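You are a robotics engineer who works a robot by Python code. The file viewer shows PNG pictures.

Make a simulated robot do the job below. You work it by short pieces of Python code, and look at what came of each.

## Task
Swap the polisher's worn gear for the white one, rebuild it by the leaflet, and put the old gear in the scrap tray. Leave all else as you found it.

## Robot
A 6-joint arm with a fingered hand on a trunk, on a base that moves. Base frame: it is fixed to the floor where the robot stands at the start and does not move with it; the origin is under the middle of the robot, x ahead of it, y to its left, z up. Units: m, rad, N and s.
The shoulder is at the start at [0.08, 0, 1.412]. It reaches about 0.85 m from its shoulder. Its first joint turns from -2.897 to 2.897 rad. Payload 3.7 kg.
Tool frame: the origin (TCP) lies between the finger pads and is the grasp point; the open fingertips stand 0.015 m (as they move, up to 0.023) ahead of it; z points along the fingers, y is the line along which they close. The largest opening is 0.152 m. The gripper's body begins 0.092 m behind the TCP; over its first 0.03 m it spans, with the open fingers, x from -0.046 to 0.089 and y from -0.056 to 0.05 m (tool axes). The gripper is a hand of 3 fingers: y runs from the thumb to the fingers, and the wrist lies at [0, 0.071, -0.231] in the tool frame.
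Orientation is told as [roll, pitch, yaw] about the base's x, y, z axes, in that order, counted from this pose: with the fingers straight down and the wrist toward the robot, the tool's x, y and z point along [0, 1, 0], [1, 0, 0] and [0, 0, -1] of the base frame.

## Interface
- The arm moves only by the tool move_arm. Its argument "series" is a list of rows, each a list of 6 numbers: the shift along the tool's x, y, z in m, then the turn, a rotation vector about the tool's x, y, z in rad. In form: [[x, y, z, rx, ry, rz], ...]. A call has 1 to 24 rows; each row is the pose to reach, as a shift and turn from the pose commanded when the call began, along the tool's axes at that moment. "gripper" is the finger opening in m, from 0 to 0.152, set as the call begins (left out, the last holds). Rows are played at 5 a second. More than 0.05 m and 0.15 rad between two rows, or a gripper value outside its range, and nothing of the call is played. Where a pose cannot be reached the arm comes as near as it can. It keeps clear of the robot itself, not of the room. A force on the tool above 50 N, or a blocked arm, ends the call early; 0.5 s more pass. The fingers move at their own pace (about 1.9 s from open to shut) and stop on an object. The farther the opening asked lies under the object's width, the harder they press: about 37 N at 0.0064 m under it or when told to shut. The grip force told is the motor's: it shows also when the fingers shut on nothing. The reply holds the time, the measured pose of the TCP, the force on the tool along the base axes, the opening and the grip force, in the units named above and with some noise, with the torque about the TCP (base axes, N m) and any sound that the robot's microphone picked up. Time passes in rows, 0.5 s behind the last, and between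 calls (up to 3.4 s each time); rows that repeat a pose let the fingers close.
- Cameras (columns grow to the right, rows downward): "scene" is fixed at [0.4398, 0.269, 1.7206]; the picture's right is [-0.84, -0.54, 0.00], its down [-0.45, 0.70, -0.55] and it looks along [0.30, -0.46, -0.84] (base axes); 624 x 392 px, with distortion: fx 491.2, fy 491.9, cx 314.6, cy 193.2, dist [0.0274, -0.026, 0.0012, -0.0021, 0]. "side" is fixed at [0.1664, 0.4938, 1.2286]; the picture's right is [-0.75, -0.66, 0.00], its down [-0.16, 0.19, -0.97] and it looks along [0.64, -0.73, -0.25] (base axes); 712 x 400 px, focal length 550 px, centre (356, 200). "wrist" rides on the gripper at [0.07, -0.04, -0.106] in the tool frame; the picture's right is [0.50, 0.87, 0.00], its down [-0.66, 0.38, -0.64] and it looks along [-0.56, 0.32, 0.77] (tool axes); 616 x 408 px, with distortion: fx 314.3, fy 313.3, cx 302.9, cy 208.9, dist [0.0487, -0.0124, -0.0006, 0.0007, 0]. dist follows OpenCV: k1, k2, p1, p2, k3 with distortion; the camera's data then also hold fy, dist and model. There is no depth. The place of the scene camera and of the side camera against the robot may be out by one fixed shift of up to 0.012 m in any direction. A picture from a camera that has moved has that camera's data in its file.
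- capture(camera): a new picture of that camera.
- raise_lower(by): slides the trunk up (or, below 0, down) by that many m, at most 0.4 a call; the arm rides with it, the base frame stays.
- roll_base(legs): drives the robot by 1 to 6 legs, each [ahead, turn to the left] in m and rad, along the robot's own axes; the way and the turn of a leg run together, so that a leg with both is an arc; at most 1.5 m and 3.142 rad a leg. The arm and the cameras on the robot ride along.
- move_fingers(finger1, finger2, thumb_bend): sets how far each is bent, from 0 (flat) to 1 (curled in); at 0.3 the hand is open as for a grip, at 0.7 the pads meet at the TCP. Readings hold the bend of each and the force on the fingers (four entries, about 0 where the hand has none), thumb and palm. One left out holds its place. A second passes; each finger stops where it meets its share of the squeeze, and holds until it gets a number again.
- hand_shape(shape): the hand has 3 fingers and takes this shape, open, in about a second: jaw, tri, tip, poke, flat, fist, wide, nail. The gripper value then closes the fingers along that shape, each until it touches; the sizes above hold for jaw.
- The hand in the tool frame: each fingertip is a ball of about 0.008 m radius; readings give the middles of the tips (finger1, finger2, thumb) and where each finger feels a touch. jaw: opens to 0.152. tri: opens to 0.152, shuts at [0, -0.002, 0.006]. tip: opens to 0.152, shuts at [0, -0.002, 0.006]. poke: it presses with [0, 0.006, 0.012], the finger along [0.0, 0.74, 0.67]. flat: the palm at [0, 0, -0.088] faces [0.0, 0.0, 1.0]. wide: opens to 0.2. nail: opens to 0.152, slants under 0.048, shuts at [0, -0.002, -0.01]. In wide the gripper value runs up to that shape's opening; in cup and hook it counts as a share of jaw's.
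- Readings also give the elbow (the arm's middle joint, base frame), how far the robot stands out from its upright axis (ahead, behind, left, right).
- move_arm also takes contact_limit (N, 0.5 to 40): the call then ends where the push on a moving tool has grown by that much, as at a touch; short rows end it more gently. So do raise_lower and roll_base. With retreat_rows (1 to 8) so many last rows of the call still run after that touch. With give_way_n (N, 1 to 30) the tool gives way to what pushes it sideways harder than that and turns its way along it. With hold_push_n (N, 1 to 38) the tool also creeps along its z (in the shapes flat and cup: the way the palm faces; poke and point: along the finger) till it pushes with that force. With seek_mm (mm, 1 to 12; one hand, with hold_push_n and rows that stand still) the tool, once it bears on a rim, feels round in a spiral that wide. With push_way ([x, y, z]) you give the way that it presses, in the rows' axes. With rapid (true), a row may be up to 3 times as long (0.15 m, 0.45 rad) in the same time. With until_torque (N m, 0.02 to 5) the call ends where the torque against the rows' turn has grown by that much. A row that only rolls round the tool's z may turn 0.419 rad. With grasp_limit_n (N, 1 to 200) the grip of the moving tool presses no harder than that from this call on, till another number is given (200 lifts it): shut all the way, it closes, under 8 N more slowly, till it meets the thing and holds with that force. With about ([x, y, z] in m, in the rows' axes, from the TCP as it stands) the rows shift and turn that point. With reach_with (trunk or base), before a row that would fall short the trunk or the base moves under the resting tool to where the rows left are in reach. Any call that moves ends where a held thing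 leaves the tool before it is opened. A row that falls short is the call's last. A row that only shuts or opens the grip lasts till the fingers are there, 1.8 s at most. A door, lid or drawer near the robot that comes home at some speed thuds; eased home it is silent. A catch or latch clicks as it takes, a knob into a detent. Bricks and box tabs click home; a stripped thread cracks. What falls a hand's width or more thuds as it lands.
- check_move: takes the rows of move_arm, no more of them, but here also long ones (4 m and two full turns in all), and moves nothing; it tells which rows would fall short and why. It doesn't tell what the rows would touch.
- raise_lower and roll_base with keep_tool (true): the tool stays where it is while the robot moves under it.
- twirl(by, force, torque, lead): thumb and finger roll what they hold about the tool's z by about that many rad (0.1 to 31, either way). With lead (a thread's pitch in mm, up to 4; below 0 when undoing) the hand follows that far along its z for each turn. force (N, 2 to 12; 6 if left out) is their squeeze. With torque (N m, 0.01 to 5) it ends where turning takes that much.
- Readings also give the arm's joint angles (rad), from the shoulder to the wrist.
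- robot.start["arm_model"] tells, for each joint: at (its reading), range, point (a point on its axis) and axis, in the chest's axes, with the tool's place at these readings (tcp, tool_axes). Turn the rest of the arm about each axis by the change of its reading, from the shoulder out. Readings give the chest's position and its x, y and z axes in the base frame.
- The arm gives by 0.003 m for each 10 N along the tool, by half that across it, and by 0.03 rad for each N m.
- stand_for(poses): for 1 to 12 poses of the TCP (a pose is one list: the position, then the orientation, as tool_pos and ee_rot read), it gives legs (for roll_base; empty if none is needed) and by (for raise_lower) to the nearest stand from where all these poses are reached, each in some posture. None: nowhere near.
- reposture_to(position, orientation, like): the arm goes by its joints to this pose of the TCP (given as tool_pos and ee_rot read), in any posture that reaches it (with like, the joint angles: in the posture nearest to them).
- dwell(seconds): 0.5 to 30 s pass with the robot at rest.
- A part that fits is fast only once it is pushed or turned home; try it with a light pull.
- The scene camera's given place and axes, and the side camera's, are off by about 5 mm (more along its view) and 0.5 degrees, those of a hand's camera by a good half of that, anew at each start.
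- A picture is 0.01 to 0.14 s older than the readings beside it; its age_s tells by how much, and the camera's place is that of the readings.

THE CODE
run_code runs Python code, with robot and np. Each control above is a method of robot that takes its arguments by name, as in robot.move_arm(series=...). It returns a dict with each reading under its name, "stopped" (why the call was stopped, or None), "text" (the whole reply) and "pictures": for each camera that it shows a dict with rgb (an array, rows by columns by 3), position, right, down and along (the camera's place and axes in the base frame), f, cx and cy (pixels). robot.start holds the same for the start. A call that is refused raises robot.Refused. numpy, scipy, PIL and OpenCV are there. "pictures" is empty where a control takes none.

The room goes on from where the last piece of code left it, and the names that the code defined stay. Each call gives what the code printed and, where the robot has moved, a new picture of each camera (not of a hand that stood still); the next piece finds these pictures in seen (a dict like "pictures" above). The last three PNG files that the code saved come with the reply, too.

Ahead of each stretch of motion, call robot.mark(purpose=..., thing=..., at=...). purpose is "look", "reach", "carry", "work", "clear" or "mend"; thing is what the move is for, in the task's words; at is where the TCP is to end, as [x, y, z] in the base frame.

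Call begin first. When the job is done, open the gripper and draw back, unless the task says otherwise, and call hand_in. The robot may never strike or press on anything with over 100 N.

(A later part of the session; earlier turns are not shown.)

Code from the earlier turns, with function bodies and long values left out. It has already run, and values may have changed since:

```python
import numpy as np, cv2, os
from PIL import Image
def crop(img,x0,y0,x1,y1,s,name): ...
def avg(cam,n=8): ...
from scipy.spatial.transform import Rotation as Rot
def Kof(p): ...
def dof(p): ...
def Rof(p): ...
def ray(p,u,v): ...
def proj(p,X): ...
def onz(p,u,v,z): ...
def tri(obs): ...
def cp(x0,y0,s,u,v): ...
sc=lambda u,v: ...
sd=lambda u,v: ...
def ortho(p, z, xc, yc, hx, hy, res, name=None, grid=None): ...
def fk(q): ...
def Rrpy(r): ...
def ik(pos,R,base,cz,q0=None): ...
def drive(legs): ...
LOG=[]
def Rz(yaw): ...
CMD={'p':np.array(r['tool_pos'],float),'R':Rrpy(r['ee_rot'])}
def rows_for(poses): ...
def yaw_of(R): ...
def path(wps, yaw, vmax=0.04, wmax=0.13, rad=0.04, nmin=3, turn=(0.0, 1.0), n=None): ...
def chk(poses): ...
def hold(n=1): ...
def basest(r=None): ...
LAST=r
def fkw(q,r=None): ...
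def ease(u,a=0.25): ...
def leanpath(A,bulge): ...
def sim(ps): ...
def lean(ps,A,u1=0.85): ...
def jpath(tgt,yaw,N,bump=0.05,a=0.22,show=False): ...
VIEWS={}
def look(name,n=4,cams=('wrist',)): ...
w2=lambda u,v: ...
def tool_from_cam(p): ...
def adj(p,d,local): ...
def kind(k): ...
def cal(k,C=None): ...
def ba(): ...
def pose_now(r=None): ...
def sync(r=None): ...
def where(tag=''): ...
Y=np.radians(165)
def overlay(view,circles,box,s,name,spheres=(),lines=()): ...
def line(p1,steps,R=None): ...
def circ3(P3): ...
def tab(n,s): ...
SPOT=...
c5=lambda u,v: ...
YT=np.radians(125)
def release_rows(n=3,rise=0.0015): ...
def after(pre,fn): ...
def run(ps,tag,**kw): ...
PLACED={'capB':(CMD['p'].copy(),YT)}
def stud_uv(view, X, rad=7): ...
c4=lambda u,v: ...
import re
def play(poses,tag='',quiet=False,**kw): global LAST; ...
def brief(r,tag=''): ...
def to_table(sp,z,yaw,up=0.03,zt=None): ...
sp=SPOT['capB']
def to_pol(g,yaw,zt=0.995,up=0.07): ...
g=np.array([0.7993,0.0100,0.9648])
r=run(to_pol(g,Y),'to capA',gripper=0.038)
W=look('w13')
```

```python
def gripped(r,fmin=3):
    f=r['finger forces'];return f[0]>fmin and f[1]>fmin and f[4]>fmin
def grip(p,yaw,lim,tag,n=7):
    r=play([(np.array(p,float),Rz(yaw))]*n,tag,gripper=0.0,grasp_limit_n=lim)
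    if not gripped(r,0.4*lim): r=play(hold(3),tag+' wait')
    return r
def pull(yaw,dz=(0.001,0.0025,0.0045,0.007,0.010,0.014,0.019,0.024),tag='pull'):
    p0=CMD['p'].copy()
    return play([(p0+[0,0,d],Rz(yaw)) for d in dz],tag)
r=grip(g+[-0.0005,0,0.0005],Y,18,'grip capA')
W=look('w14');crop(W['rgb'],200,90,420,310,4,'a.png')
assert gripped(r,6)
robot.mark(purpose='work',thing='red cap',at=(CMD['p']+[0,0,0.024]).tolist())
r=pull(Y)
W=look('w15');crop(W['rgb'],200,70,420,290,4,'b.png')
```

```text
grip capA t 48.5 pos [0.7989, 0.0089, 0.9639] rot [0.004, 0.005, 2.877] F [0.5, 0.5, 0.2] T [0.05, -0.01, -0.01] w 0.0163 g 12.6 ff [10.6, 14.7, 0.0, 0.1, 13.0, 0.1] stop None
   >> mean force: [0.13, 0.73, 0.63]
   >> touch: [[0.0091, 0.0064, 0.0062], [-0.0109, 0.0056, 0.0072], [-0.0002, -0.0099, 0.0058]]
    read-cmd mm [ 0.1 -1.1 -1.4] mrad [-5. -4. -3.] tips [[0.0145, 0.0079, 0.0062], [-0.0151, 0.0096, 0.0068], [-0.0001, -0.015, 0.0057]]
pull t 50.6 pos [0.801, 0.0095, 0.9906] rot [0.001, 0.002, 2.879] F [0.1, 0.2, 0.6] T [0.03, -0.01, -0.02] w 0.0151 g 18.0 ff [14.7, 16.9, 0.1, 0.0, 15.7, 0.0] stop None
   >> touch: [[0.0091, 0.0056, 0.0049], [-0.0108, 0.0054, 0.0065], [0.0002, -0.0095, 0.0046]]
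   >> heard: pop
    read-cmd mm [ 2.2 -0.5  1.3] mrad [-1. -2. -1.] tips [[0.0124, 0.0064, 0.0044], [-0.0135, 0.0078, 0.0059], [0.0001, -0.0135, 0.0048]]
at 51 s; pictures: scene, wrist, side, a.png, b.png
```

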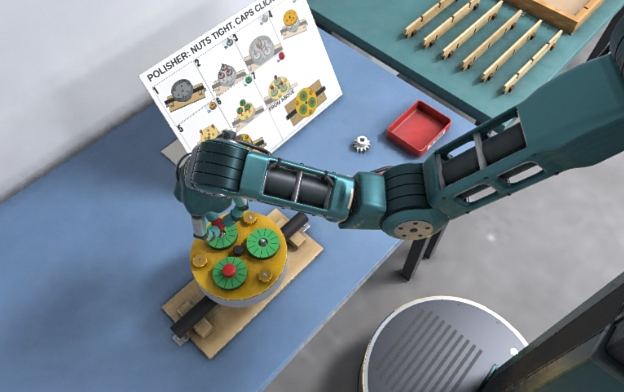

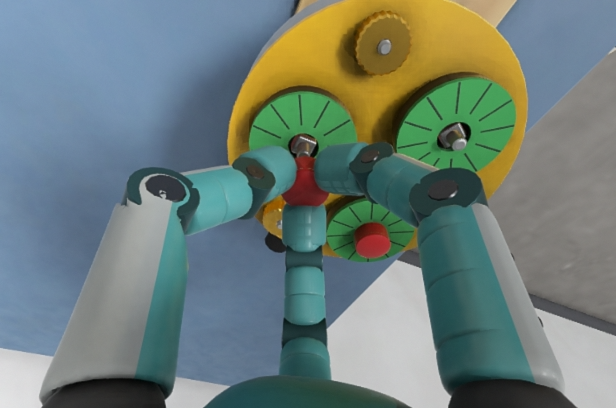

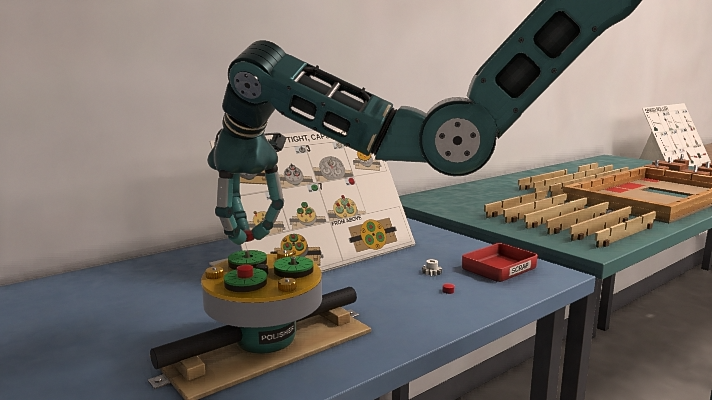

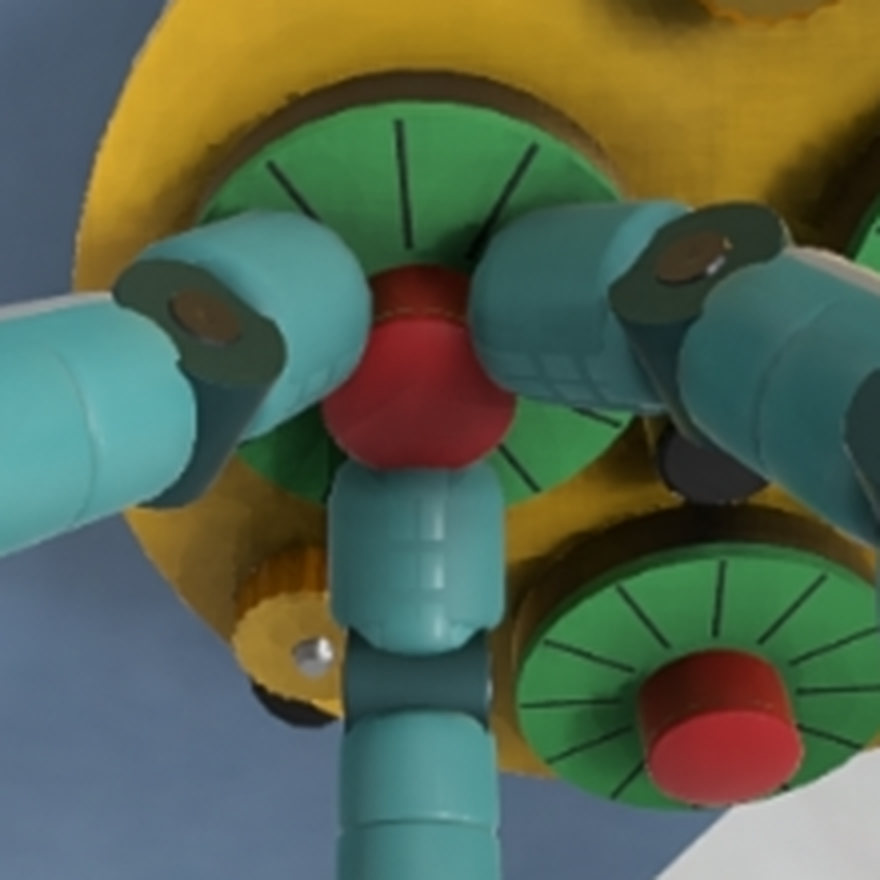

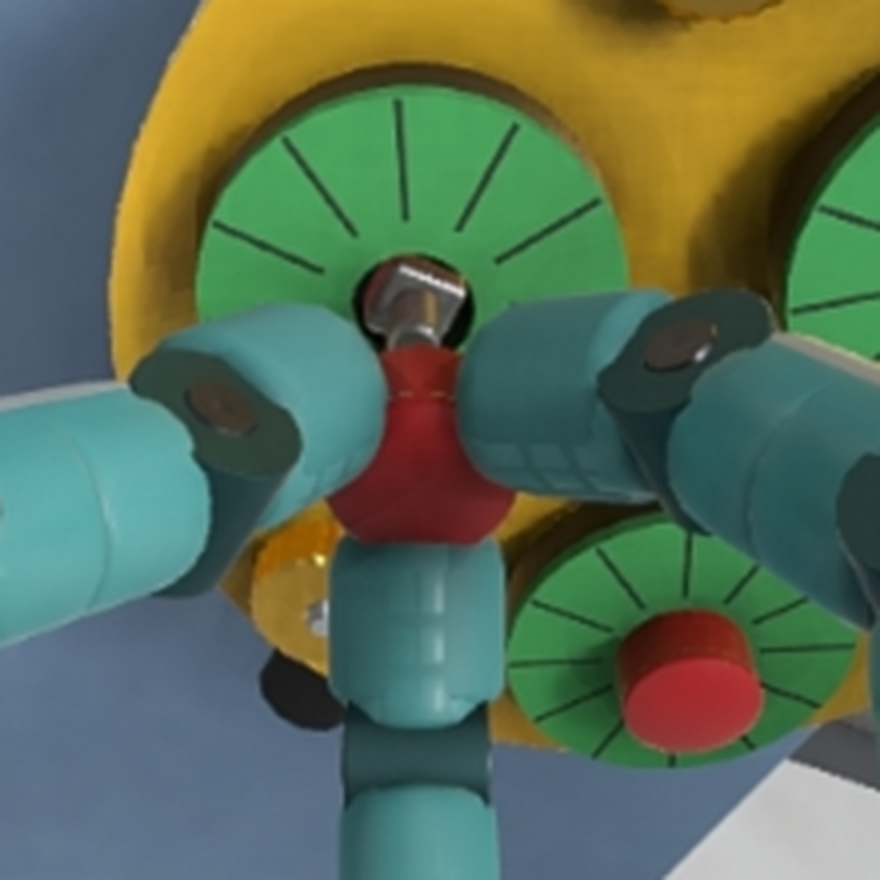

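```python
def put(name,z,yaw,open_=0.046,up=0.006,thing='red cap',lim=10):
    sp=SPOT[name]
    robot.mark(purpose='carry',thing=thing,at=[sp[0],sp[1],z])
    r=run(to_table(sp,z,yaw,up),'carry '+name,grasp_limit_n=lim)
    assert not r['stopped']
    robot.mark(purpose='clear',thing=thing,at=[sp[0],sp[1],z+0.002])
    r=play(release_rows(3,0.002),'release',gripper=open_)
    look('put_'+name);PLACED[name]=(CMD['p'].copy(),yaw,'put_'+name)
    return r
def free(r):
    return all((t is None) or isinstance(t,str) or t[2]>0.012 for t in r.get('touch',[]))
r=put('capA',0.8362,np.radians(110));print(r.get('touch'))
Image.fromarray(VIEWS['put_capA']['rgb']).save('a.png')
assert free(r)
g=np.array([0.7396,0.0606,0.9655])
robot.mark(purpose='reach',thing='red cap',at=g.tolist())
r=run(to_pol(g,Y),'to capC',gripper=0.038)
W=look('w16');crop(W['rgb'],200,90,420,310,4,'b.png')
```

```text
n 20 err 0.0 q6min -1.7 q7 -2.53 -2.19 elbow 1.44 step 0.039 0.106
carry capA t 55.0 pos [0.6419, -0.3834, 0.8364] rot [-0.005, 0.001, 1.917] F [1.6, 0.6, 0.2] T [-0.01, -0.03, 0.01] w 0.015 g 7.1 ff [5.5, 7.7, 0.0, 0.0, 6.3, 0.0] stop None
   >> touch: [[0.0082, 0.0059, 0.0053], [-0.0114, 0.0057, 0.0064], [0.0006, -0.0098, 0.006]]
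    read-cmd mm [ 0.3 -1.9  0.2] mrad [ 1. -5. -3.] tips [[0.0129, 0.0082, 0.0053], [-0.0135, 0.0078, 0.0059], [-0.0005, -0.0144, 0.0071]]
release t 56.9 pos [0.6421, -0.3809, 0.8383] rot [-0.003, -0.001, 1.917] F [0.4, -0.9, 0.2] T [0.02, -0.02, -0.01] w 0.0454 g 0.1 ff [0.1, 0.0, 0.1, 0.0, 0.0, 0.0] stop None
    read-cmd mm [0.5 0.6 0.1] mrad [ 2. -2. -3.] tips [[0.0267, 0.0165, 0.006], [-0.0268, 0.0161, 0.0057], [-0.0008, -0.0307, 0.0058]]
None
n 20 err 0.0 q6min -1.76 q7 -2.41 -2.2 elbow 1.46 step 0.04 0.1
to capC t 61.1 pos [0.7396, 0.0611, 0.9642] rot [0.002, 0.0, 2.882] F [-0.6, -0.1, -0.3] T [-0.01, 0.01, 0.01] w 0.0375 g 0.1 ff [0.1, 0.0, 0.1, 0.0, 0.0, 0.0] stop None
    read-cmd mm [ 0.   0.5 -1.3] mrad [-2.  1.  2.] tips [[0.0223, 0.013, 0.0057], [-0.0242, 0.0137, 0.0064], [-0.0009, -0.0268, 0.0062]]
at 61 s; pictures: scene, wrist, side, a.png, b.png
```

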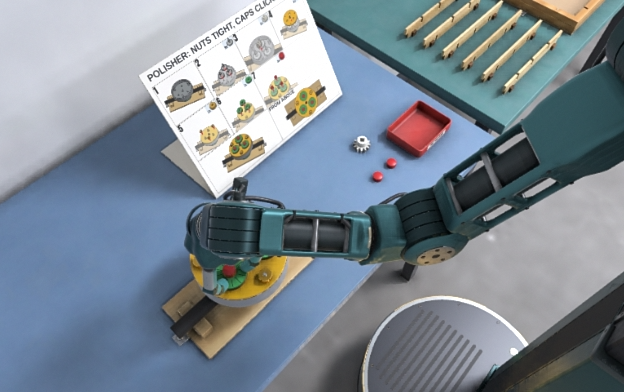

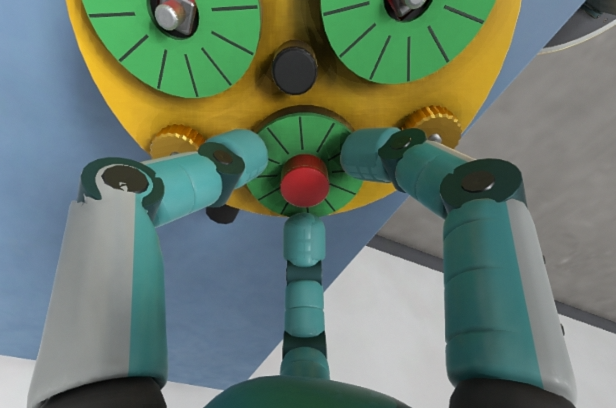

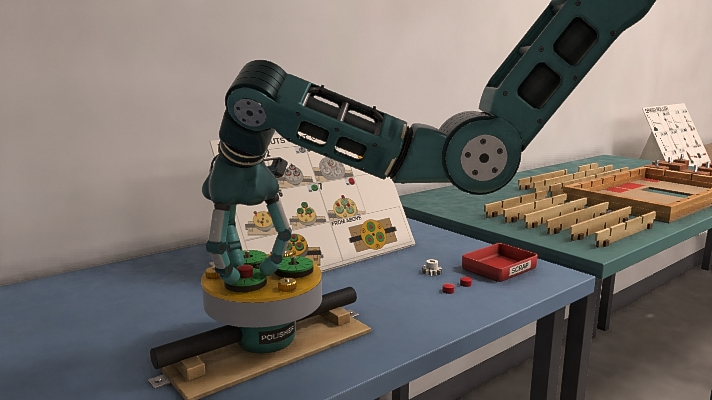

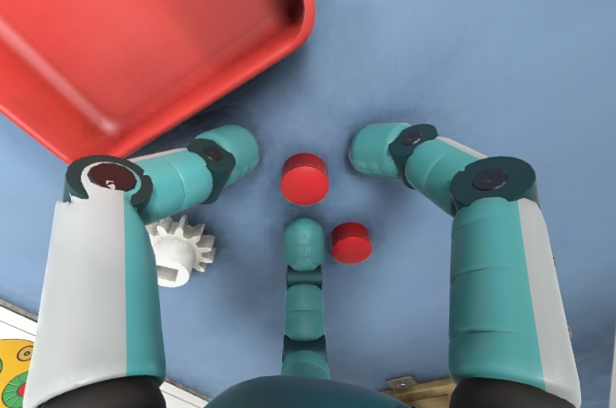

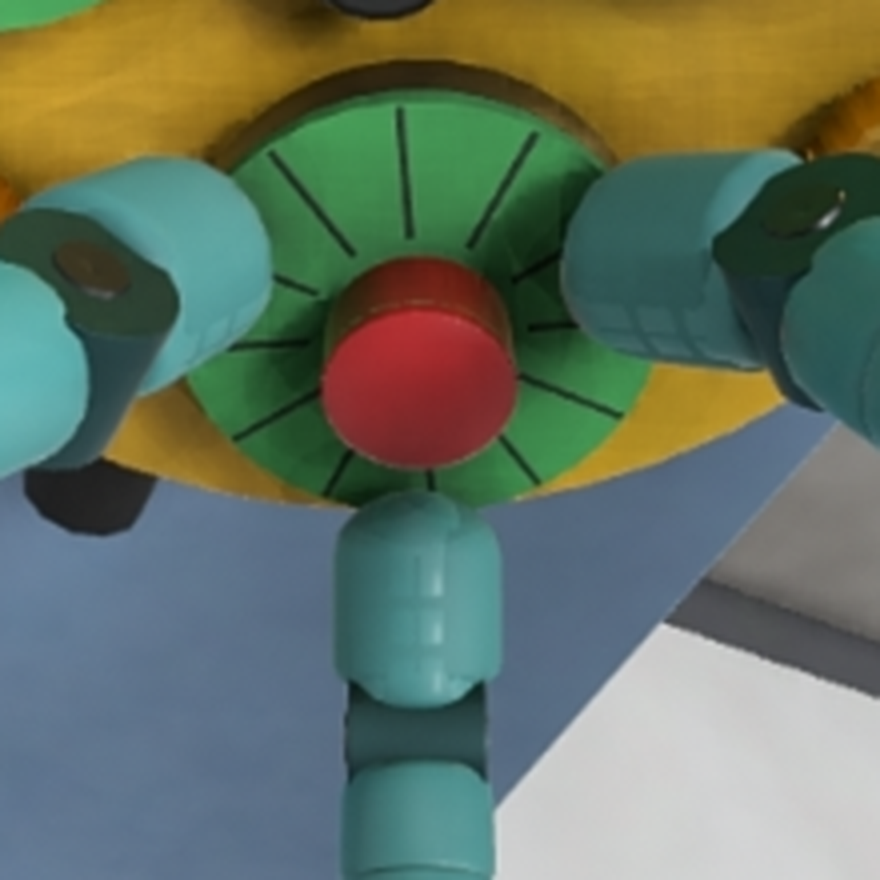

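```python
r=grip(g+[0,-0.0005,-0.0007],Y,18,'grip capC');assert gripped(r,6)
robot.mark(purpose='work',thing='red cap',at=(CMD['p']+[0,0,0.024]).tolist())
r=pull(Y)
W=look('w17');Image.fromarray(W['rgb']).resize((1232,816),Image.LANCZOS).save('a.png')
assert gripped(r,6) and 'pop' in r['text']
SPOT['capC']=np.array([0.578,-0.372])
r=put('capC',0.8362,np.radians(135))
look('e1',cams=('scene','side'),n=6)
ortho(cal('e1_scene'),0.9476,0.7545,0.018,0.1,0.1,0.00022,'b.png',0.025)
crop(VIEWS['e1_side']['rgb'],195,235,330,320,8,'c.png')
```

```text
grip capC t 63.3 pos [0.7401, 0.0587, 0.9643] rot [0.002, 0.0, 2.882] F [1.5, 0.2, -0.2] T [0.03, -0.03, 0.0] w 0.0164 g 12.4 ff [10.7, 11.7, 0.0, 0.1, 13.0, 0.0] stop None
   >> mean force: [0.76, 0.13, 0.26]
   >> touch: [[0.0094, 0.0049, 0.0057], [-0.0104, 0.0068, 0.0057], [0.0005, -0.0095, 0.0059]]
    read-cmd mm [ 0.5 -1.4 -0.5] mrad [-2.  1.  2.] tips [[0.0145, 0.008, 0.0059], [-0.016, 0.0093, 0.0061], [0.0004, -0.0156, 0.006]]
pull t 65.3 pos [0.7394, 0.0591, 0.9885] rot [0.002, 0.0, 2.882] F [0.5, 1.2, 0.5] T [0.01, 0.01, -0.02] w 0.0152 g 17.9 ff [15.9, 15.8, 0.0, 0.1, 16.0, 0.0] stop None
   >> touch: [[0.0089, 0.0048, 0.0055], [-0.0114, 0.007, 0.0048], [-0.0004, -0.0094, 0.0053]]
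   >> heard: pop
    read-cmd mm [-0.2 -1.  -0.3] mrad [-2.  1.  2.] tips [[0.0127, 0.0083, 0.0055], [-0.0147, 0.0092, 0.006], [0.0001, -0.0138, 0.0061]]
n 21 err 0.0 q6min -1.73 q7 -2.83 -2.31 elbow 1.52 step 0.04 0.055
carry capC t 69.9 pos [0.5786, -0.3726, 0.8355] rot [-0.001, 0.006, 2.355] F [-0.5, -0.5, 0.3] T [0.0, -0.01, -0.01] w 0.0159 g 9.7 ff [9.3, 9.3, 0.0, 0.1, 10.1, 0.0] stop None
   >> touch: [[0.01, 0.0047, 0.005], [-0.0099, 0.0062, 0.0046], [0.0002, -0.0098, 0.0049]]
    read-cmd mm [ 0.6 -0.6 -0.7] mrad [-4. -5. -1.] tips [[0.0146, 0.0081, 0.0067], [-0.0147, 0.0092, 0.006], [0.0001, -0.015, 0.0059]]
release t 71.8 pos [0.5785, -0.3725, 0.8377] rot [-0.002, 0.006, 2.355] F [0.1, 0.2, 0.0] T [0.0, -0.01, -0.01] w 0.0483 g 0.0 ff [0.0, 0.0, 0.0, 0.1, 0.0, 0.1] stop None
    read-cmd mm [ 0.5 -0.5 -0.5] mrad [-3. -6. -1.] tips [[0.0266, 0.0155, 0.0058], [-0.0262, 0.0161, 0.006], [0.0001, -0.0311, 0.0061]]
at 72 s; pictures: scene, wrist, side, a.png, b.png, c.png
```

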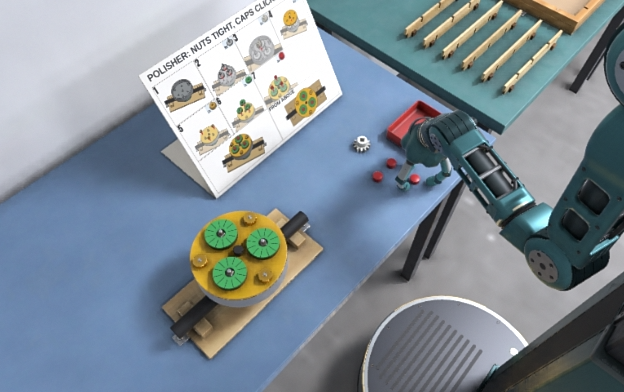

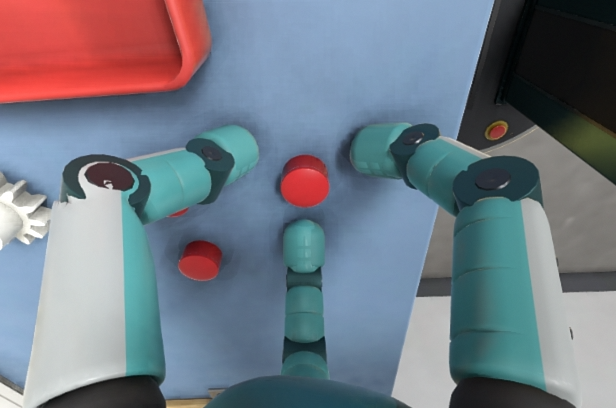

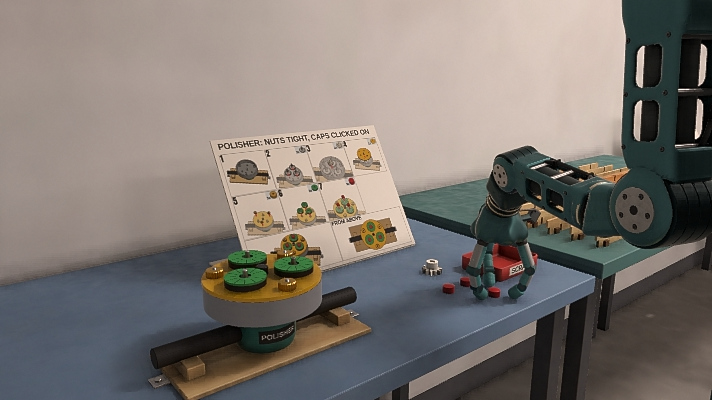

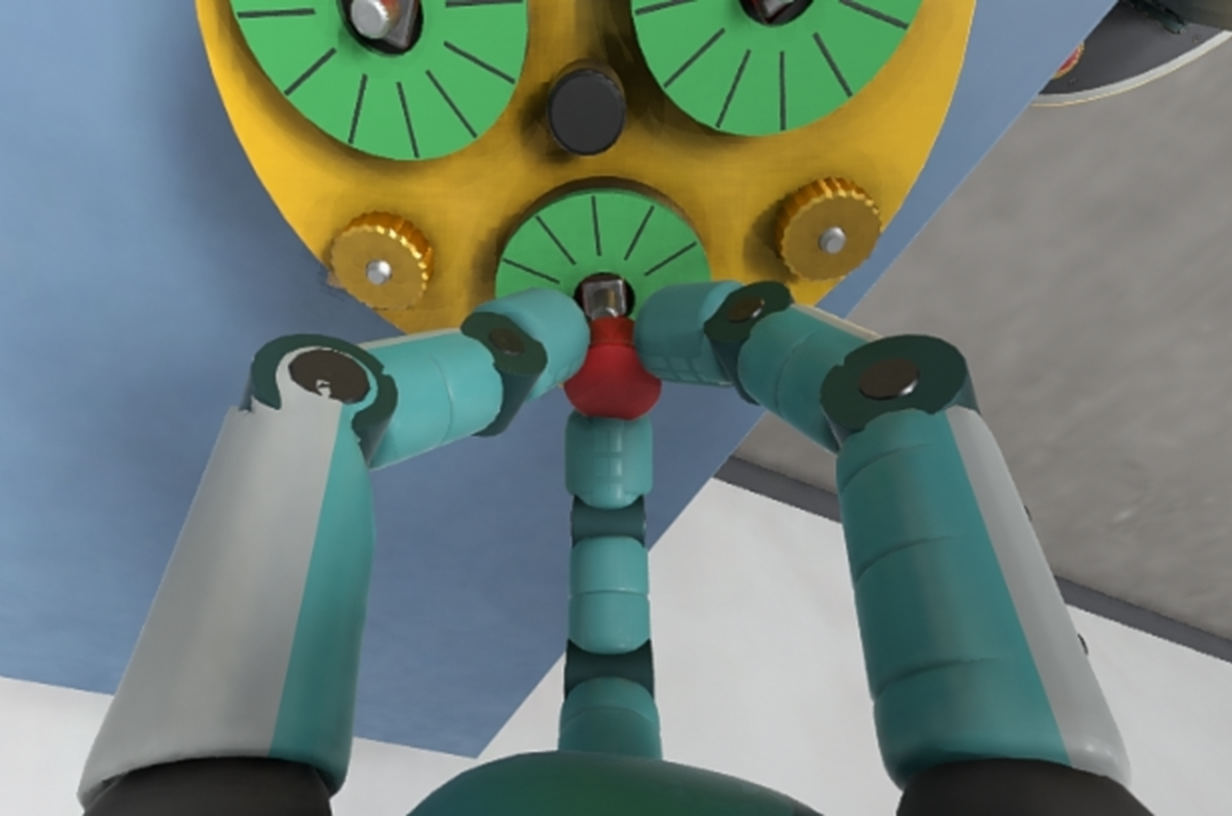

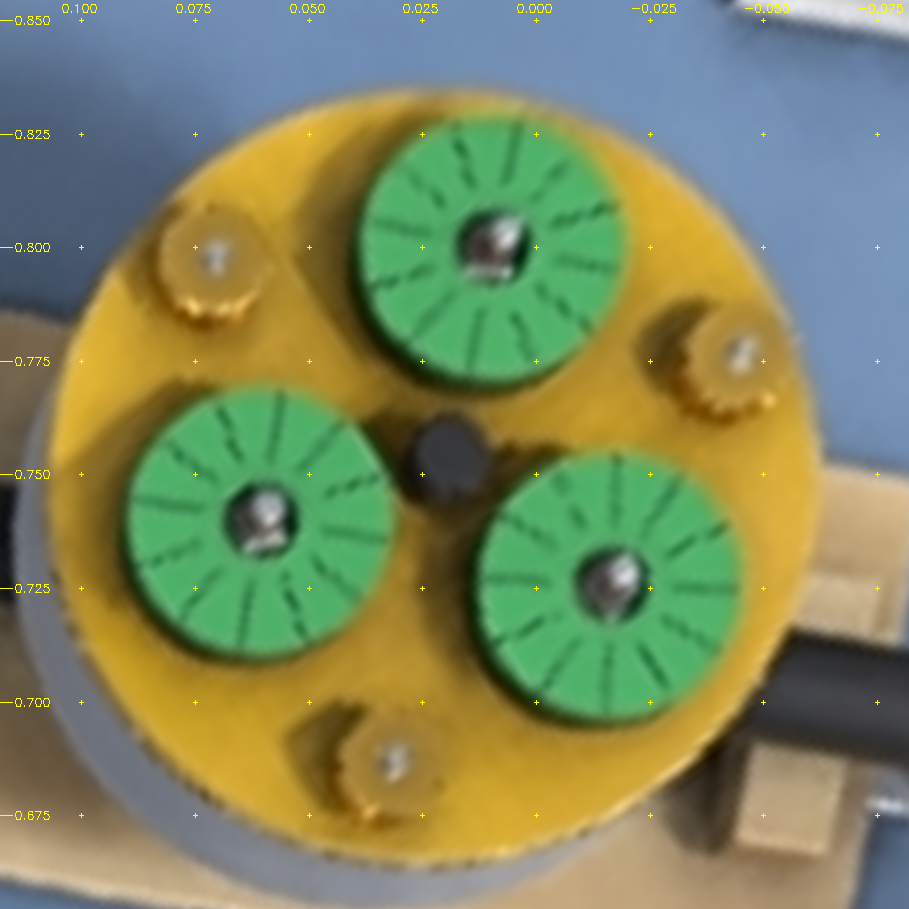

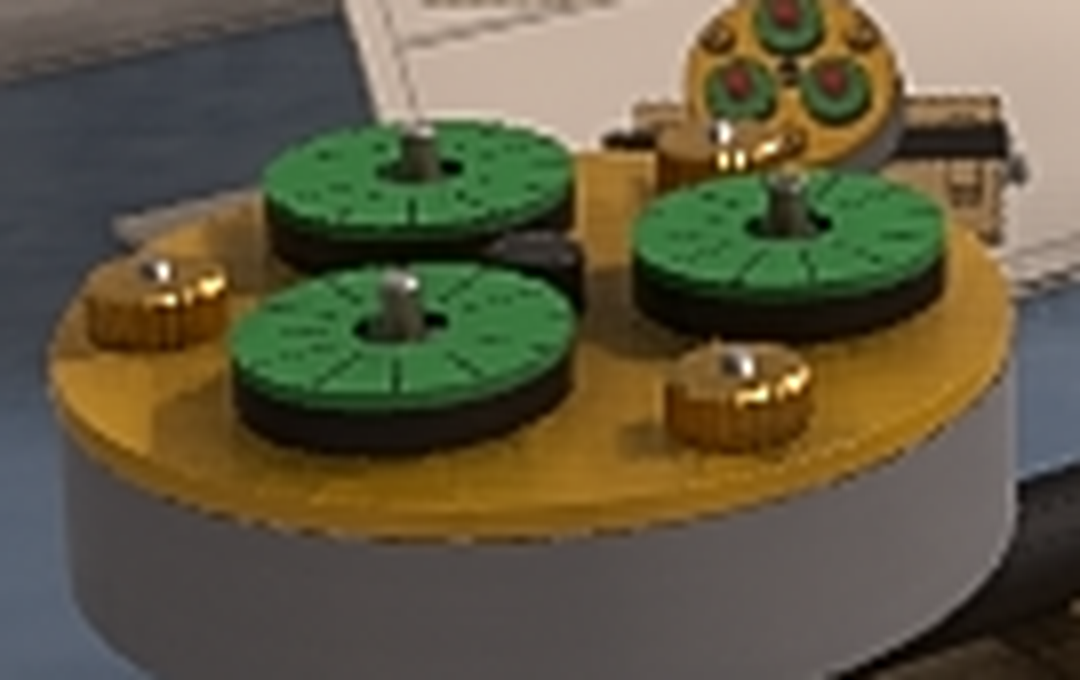

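```python
assert free(r)
YP=np.radians(169)
SP={'A':np.array([0.7992,0.0096]),'B':np.array([0.7252,-0.0164]),'C':np.array([0.7396,0.0604])}
g=np.r_[SP['B'],0.9518]
robot.mark(purpose='reach',thing='green pad',at=g.tolist())
ps=to_pol(g,YP,zt=0.99)
r=run(ps,'to padB',gripper=0.052) if False else None
# leave the caps with the present opening, open further on the way
r=run(ps[:5],'up');r=run(ps[5:],'to padB',gripper=0.069) if False else r
```

```text
n 5 err 0.0 q6min -1.36 q7 -2.83 -2.77 elbow 1.94 step 0.037 0.041
up t 73.4 pos [0.594, -0.3353, 0.9218] rot [-0.002, 0.006, 2.418] F [-0.1, 0.6, 0.1] T [-0.02, 0.01, 0.0] w 0.0483 g 0.1 ff [0.0, 0.0, 0.0, 0.0, 0.0, 0.1] stop None
    read-cmd mm [-1.1 -1.4  0.3] mrad [-2. -6. -1.] tips [[0.0266, 0.0155, 0.0058], [-0.0262, 0.0161, 0.006], [0.0001, -0.0311, 0.0061]]
at 73 s; pictures: scene, wrist, side
```

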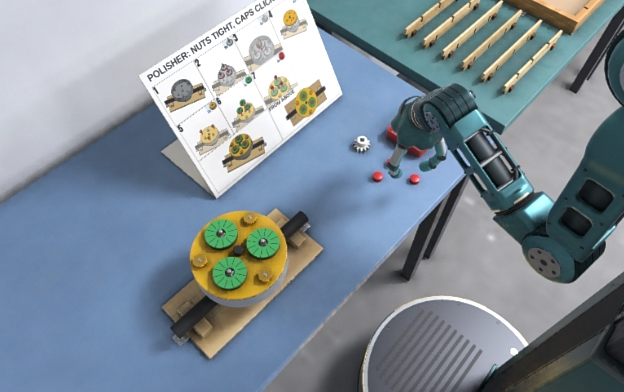

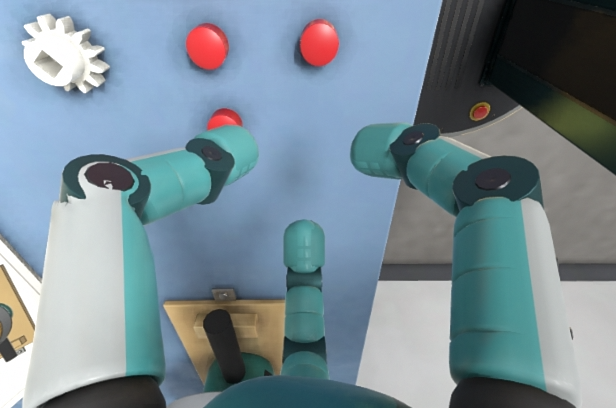

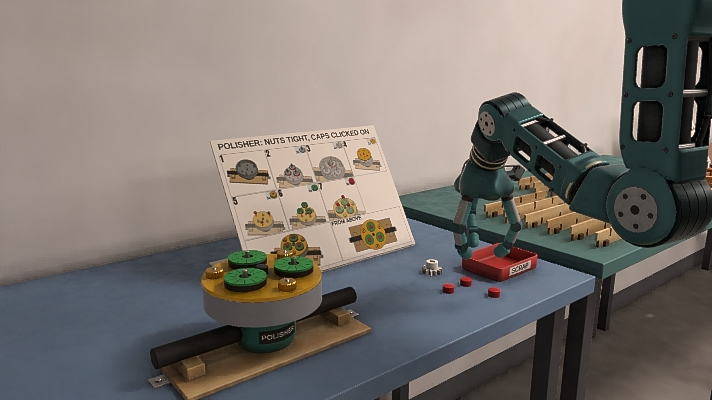

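```python
look('w18')
ps=path([[0.67,-0.15,0.987],[g[0],g[1],0.99],[g[0],g[1],0.967]],YP,rad=0.06)
r=run(ps,'above padB',gripper=0.069)
W=look('w19')
a,Rt=pose_now();tips=[(a+Rt@np.array(t),0.0105) for t in LAST['fingertips']]
circ=[(*(a+Rt@np.array(t))[:2],0.9445,0.0105,(255,255,0)) for t in LAST['fingertips']]
overlay('w19',[(*SP['B'],0.9476,0.0295)]+circ,(140,30,470,310),3,'a.png')
```

```text
n 13 err 0.0 q6min -1.7 q7 -2.76 -2.48 elbow 1.76 step 0.039 0.057
above padB t 76.3 pos [0.7255, -0.0164, 0.9659] rot [-0.002, 0.002, 2.948] F [0.0, 0.0, 0.7] T [-0.02, -0.01, 0.01] w 0.0701 g 0.1 ff [0.0, 0.0, 0.0, 0.0, 0.0, 0.0] stop None
    read-cmd mm [ 0.3  0.  -1.1] mrad [ 2. -2. -2.] tips [[0.0368, 0.0211, 0.0062], [-0.0368, 0.0213, 0.0065], [-0.0001, -0.0429, 0.0061]]
at 76 s; pictures: scene, wrist, side, a.png
```

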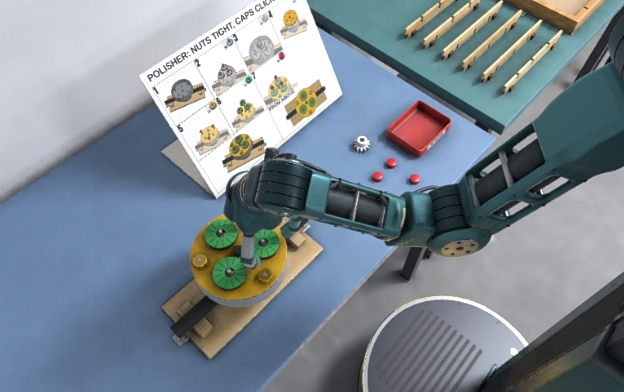

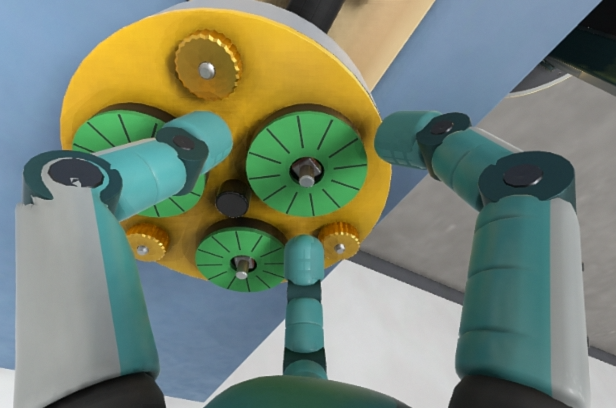

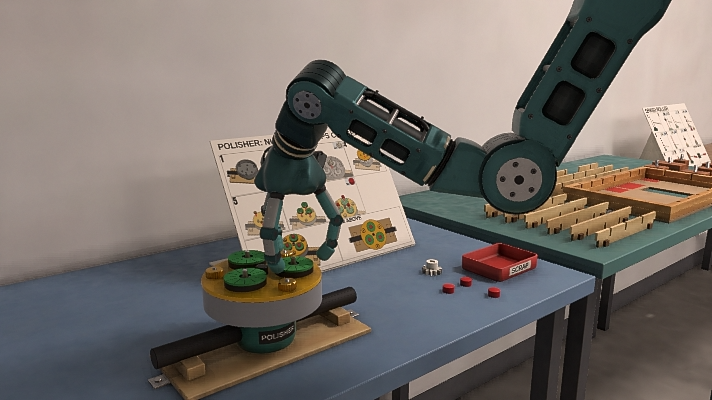

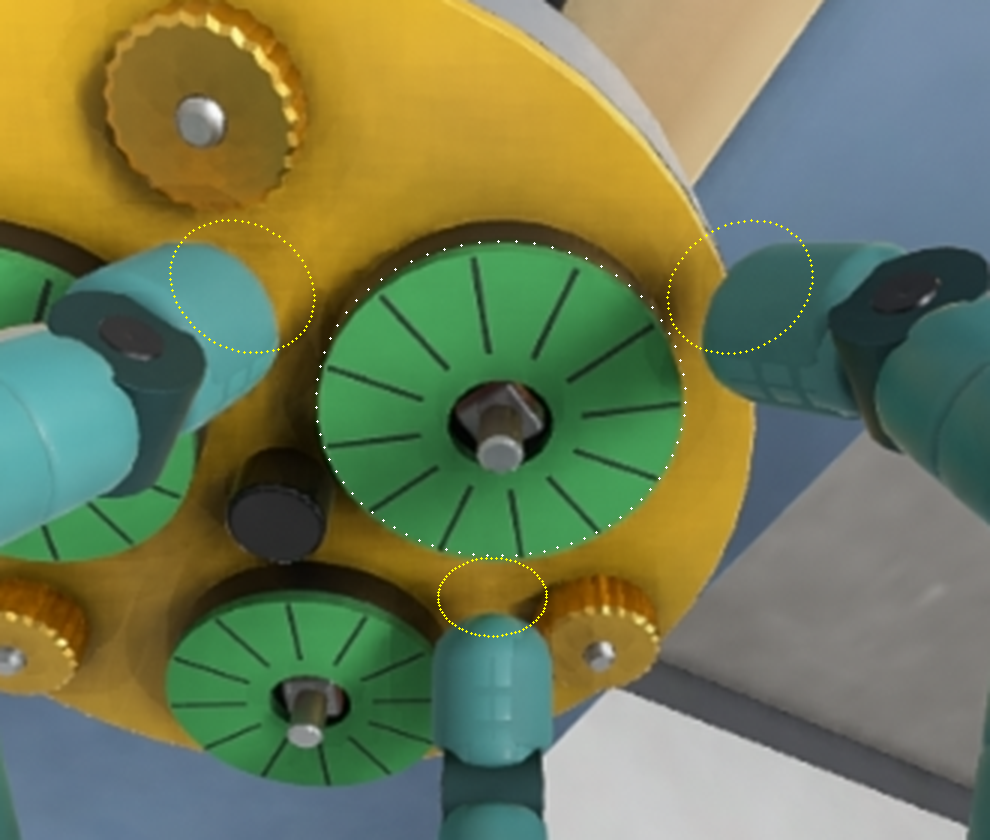

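```python
g=np.array([0.7245,-0.0165,0.952])
r=run(path([g],YP,n=4),'down padB')
assert max(r['finger forces'])<2
r=grip(g,YP,10,'grip padB',n=5);assert gripped(r,4)
W=look('w20');crop(W['rgb'],170,60,440,300,3,'a.png')
robot.mark(purpose='carry',thing='green pad',at=(g+[0,0,0.032]).tolist())
r=pull(YP,dz=(0.0015,0.004,0.008,0.013,0.019,0.026,0.032),tag='lift padB')
W=look('w21',cams=('wrist','side'));crop(W['rgb'],170,40,440,280,4,'b.png');crop(VIEWS['w21_side']['rgb'],215,205,350,300,8,'c.png')
```

```text
n 4 err 0.0 q6min -1.54 q7 -2.47 -2.45 elbow 1.73 step 0.005 0.0
down padB t 77.5 pos [0.7248, -0.0154, 0.9503] rot [-0.002, 0.002, 2.948] F [0.6, 0.6, -0.1] T [0.02, -0.02, 0.01] w 0.0701 g 0.1 ff [0.0, 0.1, 0.0, 0.1, 0.0, 0.0] stop None
    read-cmd mm [ 0.3  1.1 -1.7] mrad [ 2. -2. -2.] tips [[0.0368, 0.0211, 0.0062], [-0.0368, 0.0213, 0.0065], [-0.0001, -0.0429, 0.0061]]
grip padB t 79.7 pos [0.7248, -0.0154, 0.9503] rot [-0.002, 0.002, 2.948] F [0.2, 0.1, 1.0] T [-0.01, -0.06, 0.01] w 0.0545 g 9.7 ff [8.0, 8.6, 0.0, 0.0, 8.4, 0.0] stop None
   >> mean force: [-0.15, 0.27, 0.11]
   >> touch: [[0.0244, 0.0143, 0.0055], [-0.026, 0.0143, 0.0062], [0.0001, -0.0301, 0.0061]]
    read-cmd mm [ 0.3  1.1 -1.7] mrad [ 2. -2. -2.] tips [[0.0289, 0.0175, 0.0065], [-0.0308, 0.019, 0.0067], [0.0005, -0.0352, 0.0059]]
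lift padB t 81.4 pos [0.7251, -0.0174, 0.9823] rot [-0.004, 0.004, 2.948] F [0.1, -0.2, -0.3] T [-0.05, 0.0, 0.0] w 0.0545 g 10.2 ff [8.0, 8.5, 0.0, 0.0, 8.3, 0.1] stop None
   >> touch: [[0.0236, 0.0144, 0.0059], [-0.0263, 0.015, 0.006], [-0.0006, -0.0296, 0.0074]]
    read-cmd mm [ 0.6 -0.9 -1.7] mrad [ 3. -5. -2.] tips [[0.0289, 0.0175, 0.0065], [-0.0308, 0.019, 0.0067], [0.0005, -0.0352, 0.0059]]
at 81 s; pictures: scene, wrist, side, a.png, b.png, c.png
```

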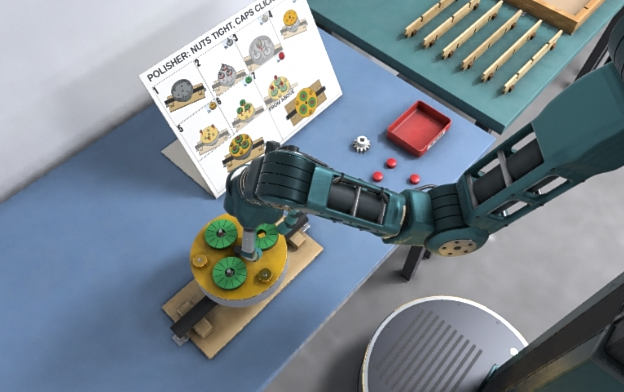

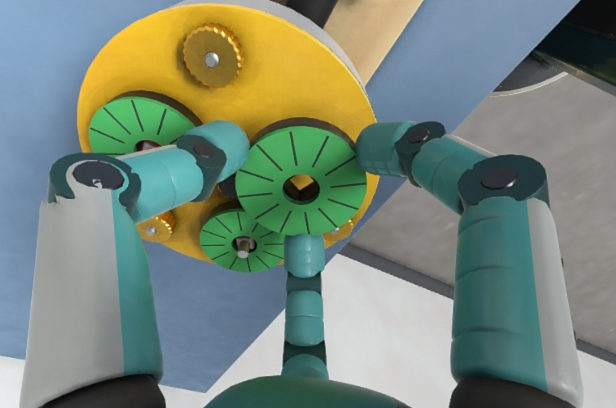

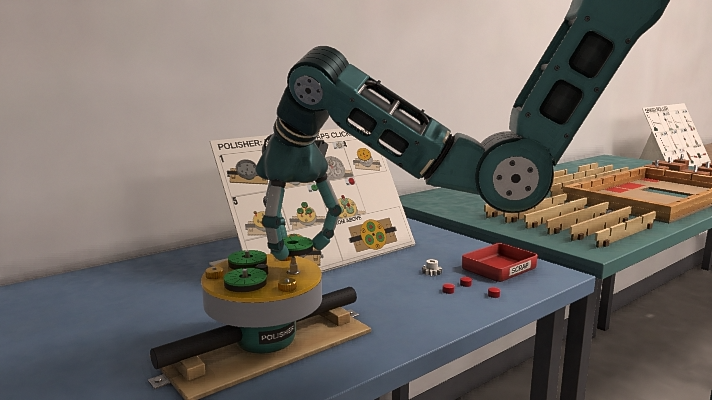

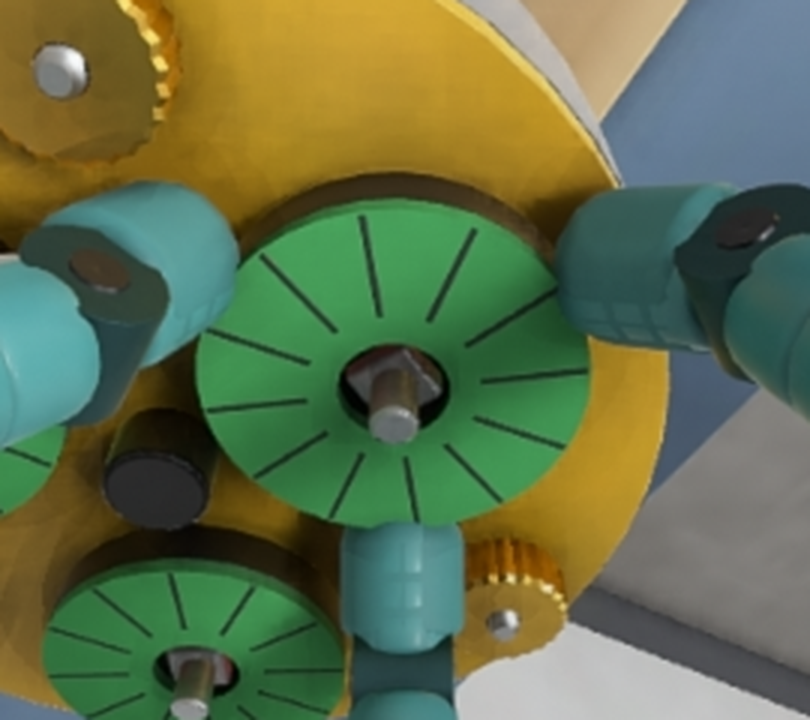

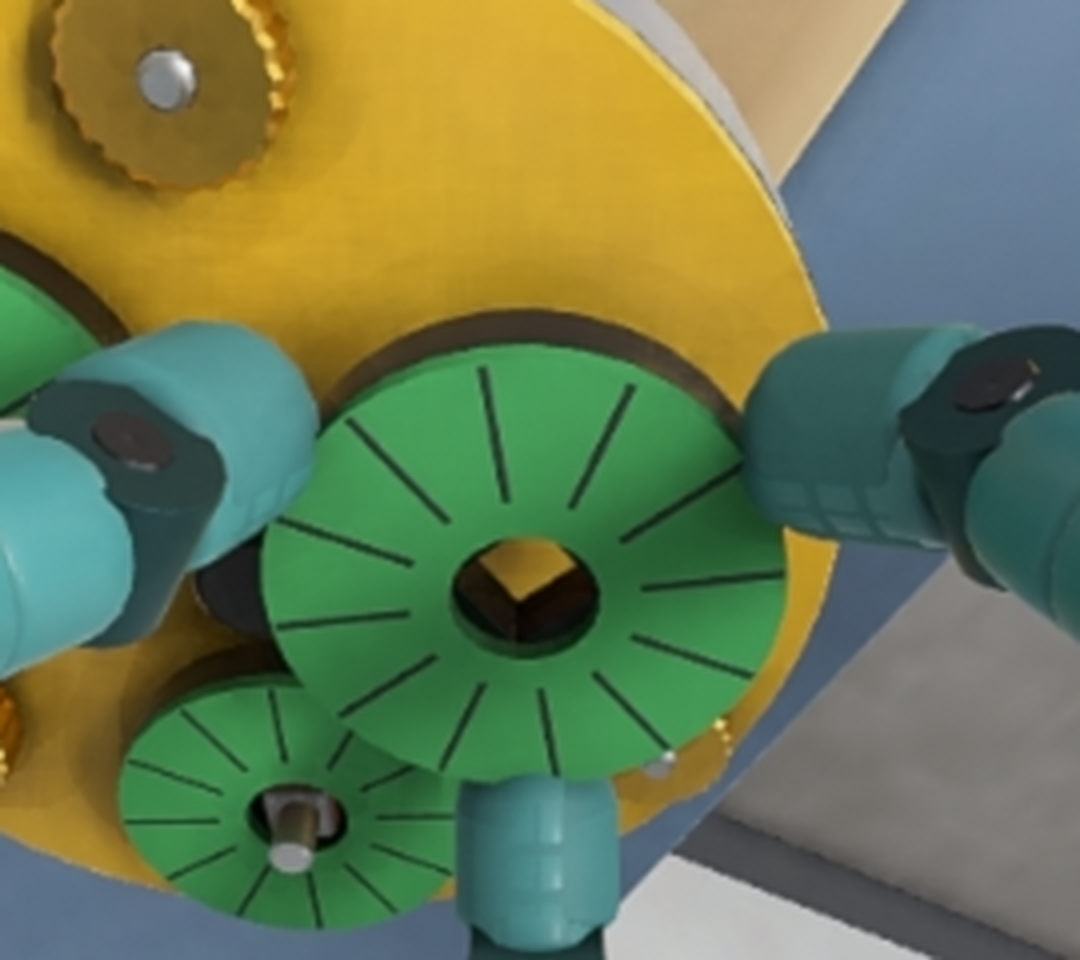

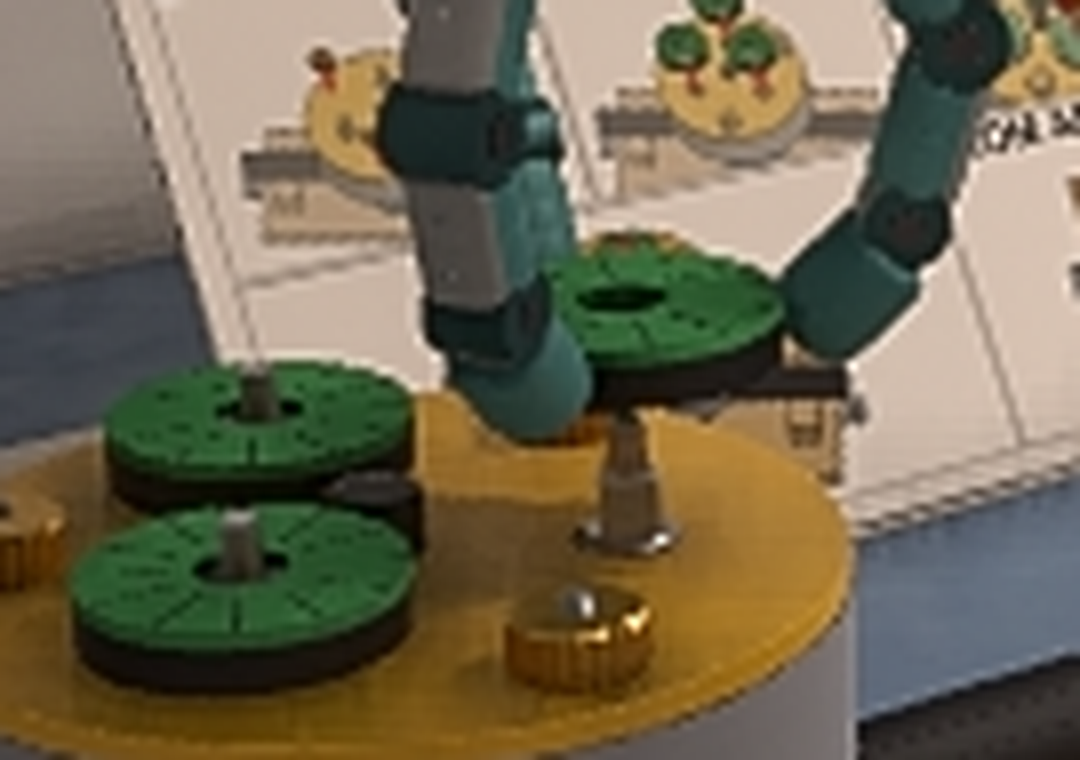

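```python
SPOT['padB']=tab(0.05,-0.295);SPOT['padA']=tab(0.05,-0.208);SPOT['padC']=tab(0.05,-0.121)
YT2=np.radians(135)
r=put('padB',0.8365,YT2,open_=0.076,up=0.006,thing='green pad');assert free(r)
Image.fromarray(VIEWS['put_padB']['rgb']).resize((924,612),Image.LANCZOS).save('a.png')
g=np.array([0.7992,0.0098,0.9522])
robot.mark(purpose='reach',thing='green pad',at=g.tolist())
r=run(to_pol(g,YP,zt=0.992),'to padA',gripper=0.070)
W=look('w22');crop(W['rgb'],170,60,440,300,3,'b.png')
```

```text
n 16 err 0.0 q6min -1.69 q7 -2.62 -2.43 elbow 1.82 step 0.04 0.084
carry padB t 85.1 pos [0.5845, -0.2987, 0.8365] rot [-0.001, 0.005, 2.36] F [0.1, 0.1, 0.8] T [-0.01, -0.03, 0.04] w 0.0546 g 9.6 ff [7.8, 9.2, 0.0, 0.1, 8.6, 0.1] stop None
   >> touch: [[0.0245, 0.0139, 0.0058], [-0.026, 0.0141, 0.0067], [0.0001, -0.0303, 0.0074]]
    read-cmd mm [-1.1  0.4  0. ] mrad [-3. -4.  4.] tips [[0.0289, 0.0175, 0.0065], [-0.0299, 0.0179, 0.0067], [0.0005, -0.0352, 0.0059]]
release t 87.0 pos [0.5848, -0.2992, 0.8377] rot [0.001, 0.004, 2.36] F [0.3, 1.0, 0.3] T [0.01, 0.03, 0.0] w 0.076 g 0.0 ff [0.1, 0.1, 0.0, 0.0, 0.1, 0.0] stop None
    read-cmd mm [-0.8 -0.1 -0.8] mrad [-4. -2.  4.] tips [[0.0386, 0.0236, 0.0063], [-0.0399, 0.0231, 0.0061], [-0.0004, -0.0463, 0.0057]]
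n 18 err 0.0 q6min -1.64 q7 -2.56 -2.42 elbow 1.35 step 0.039 0.069
to padA t 91.1 pos [0.7986, 0.0094, 0.951] rot [0.003, 0.001, 2.954] F [-0.3, 0.7, 0.0] T [-0.02, 0.05, -0.03] w 0.0711 g 0.1 ff [0.1, 0.1, 0.0, 0.0, 0.0, 0.0] stop None
    read-cmd mm [-0.6 -0.4 -1.2] mrad [-3. -0.  4.] tips [[0.0371, 0.0218, 0.0061], [-0.0376, 0.0225, 0.006], [-0.0005, -0.0436, 0.0056]]
at 91 s; pictures: scene, wrist, side, a.png, b.png
```

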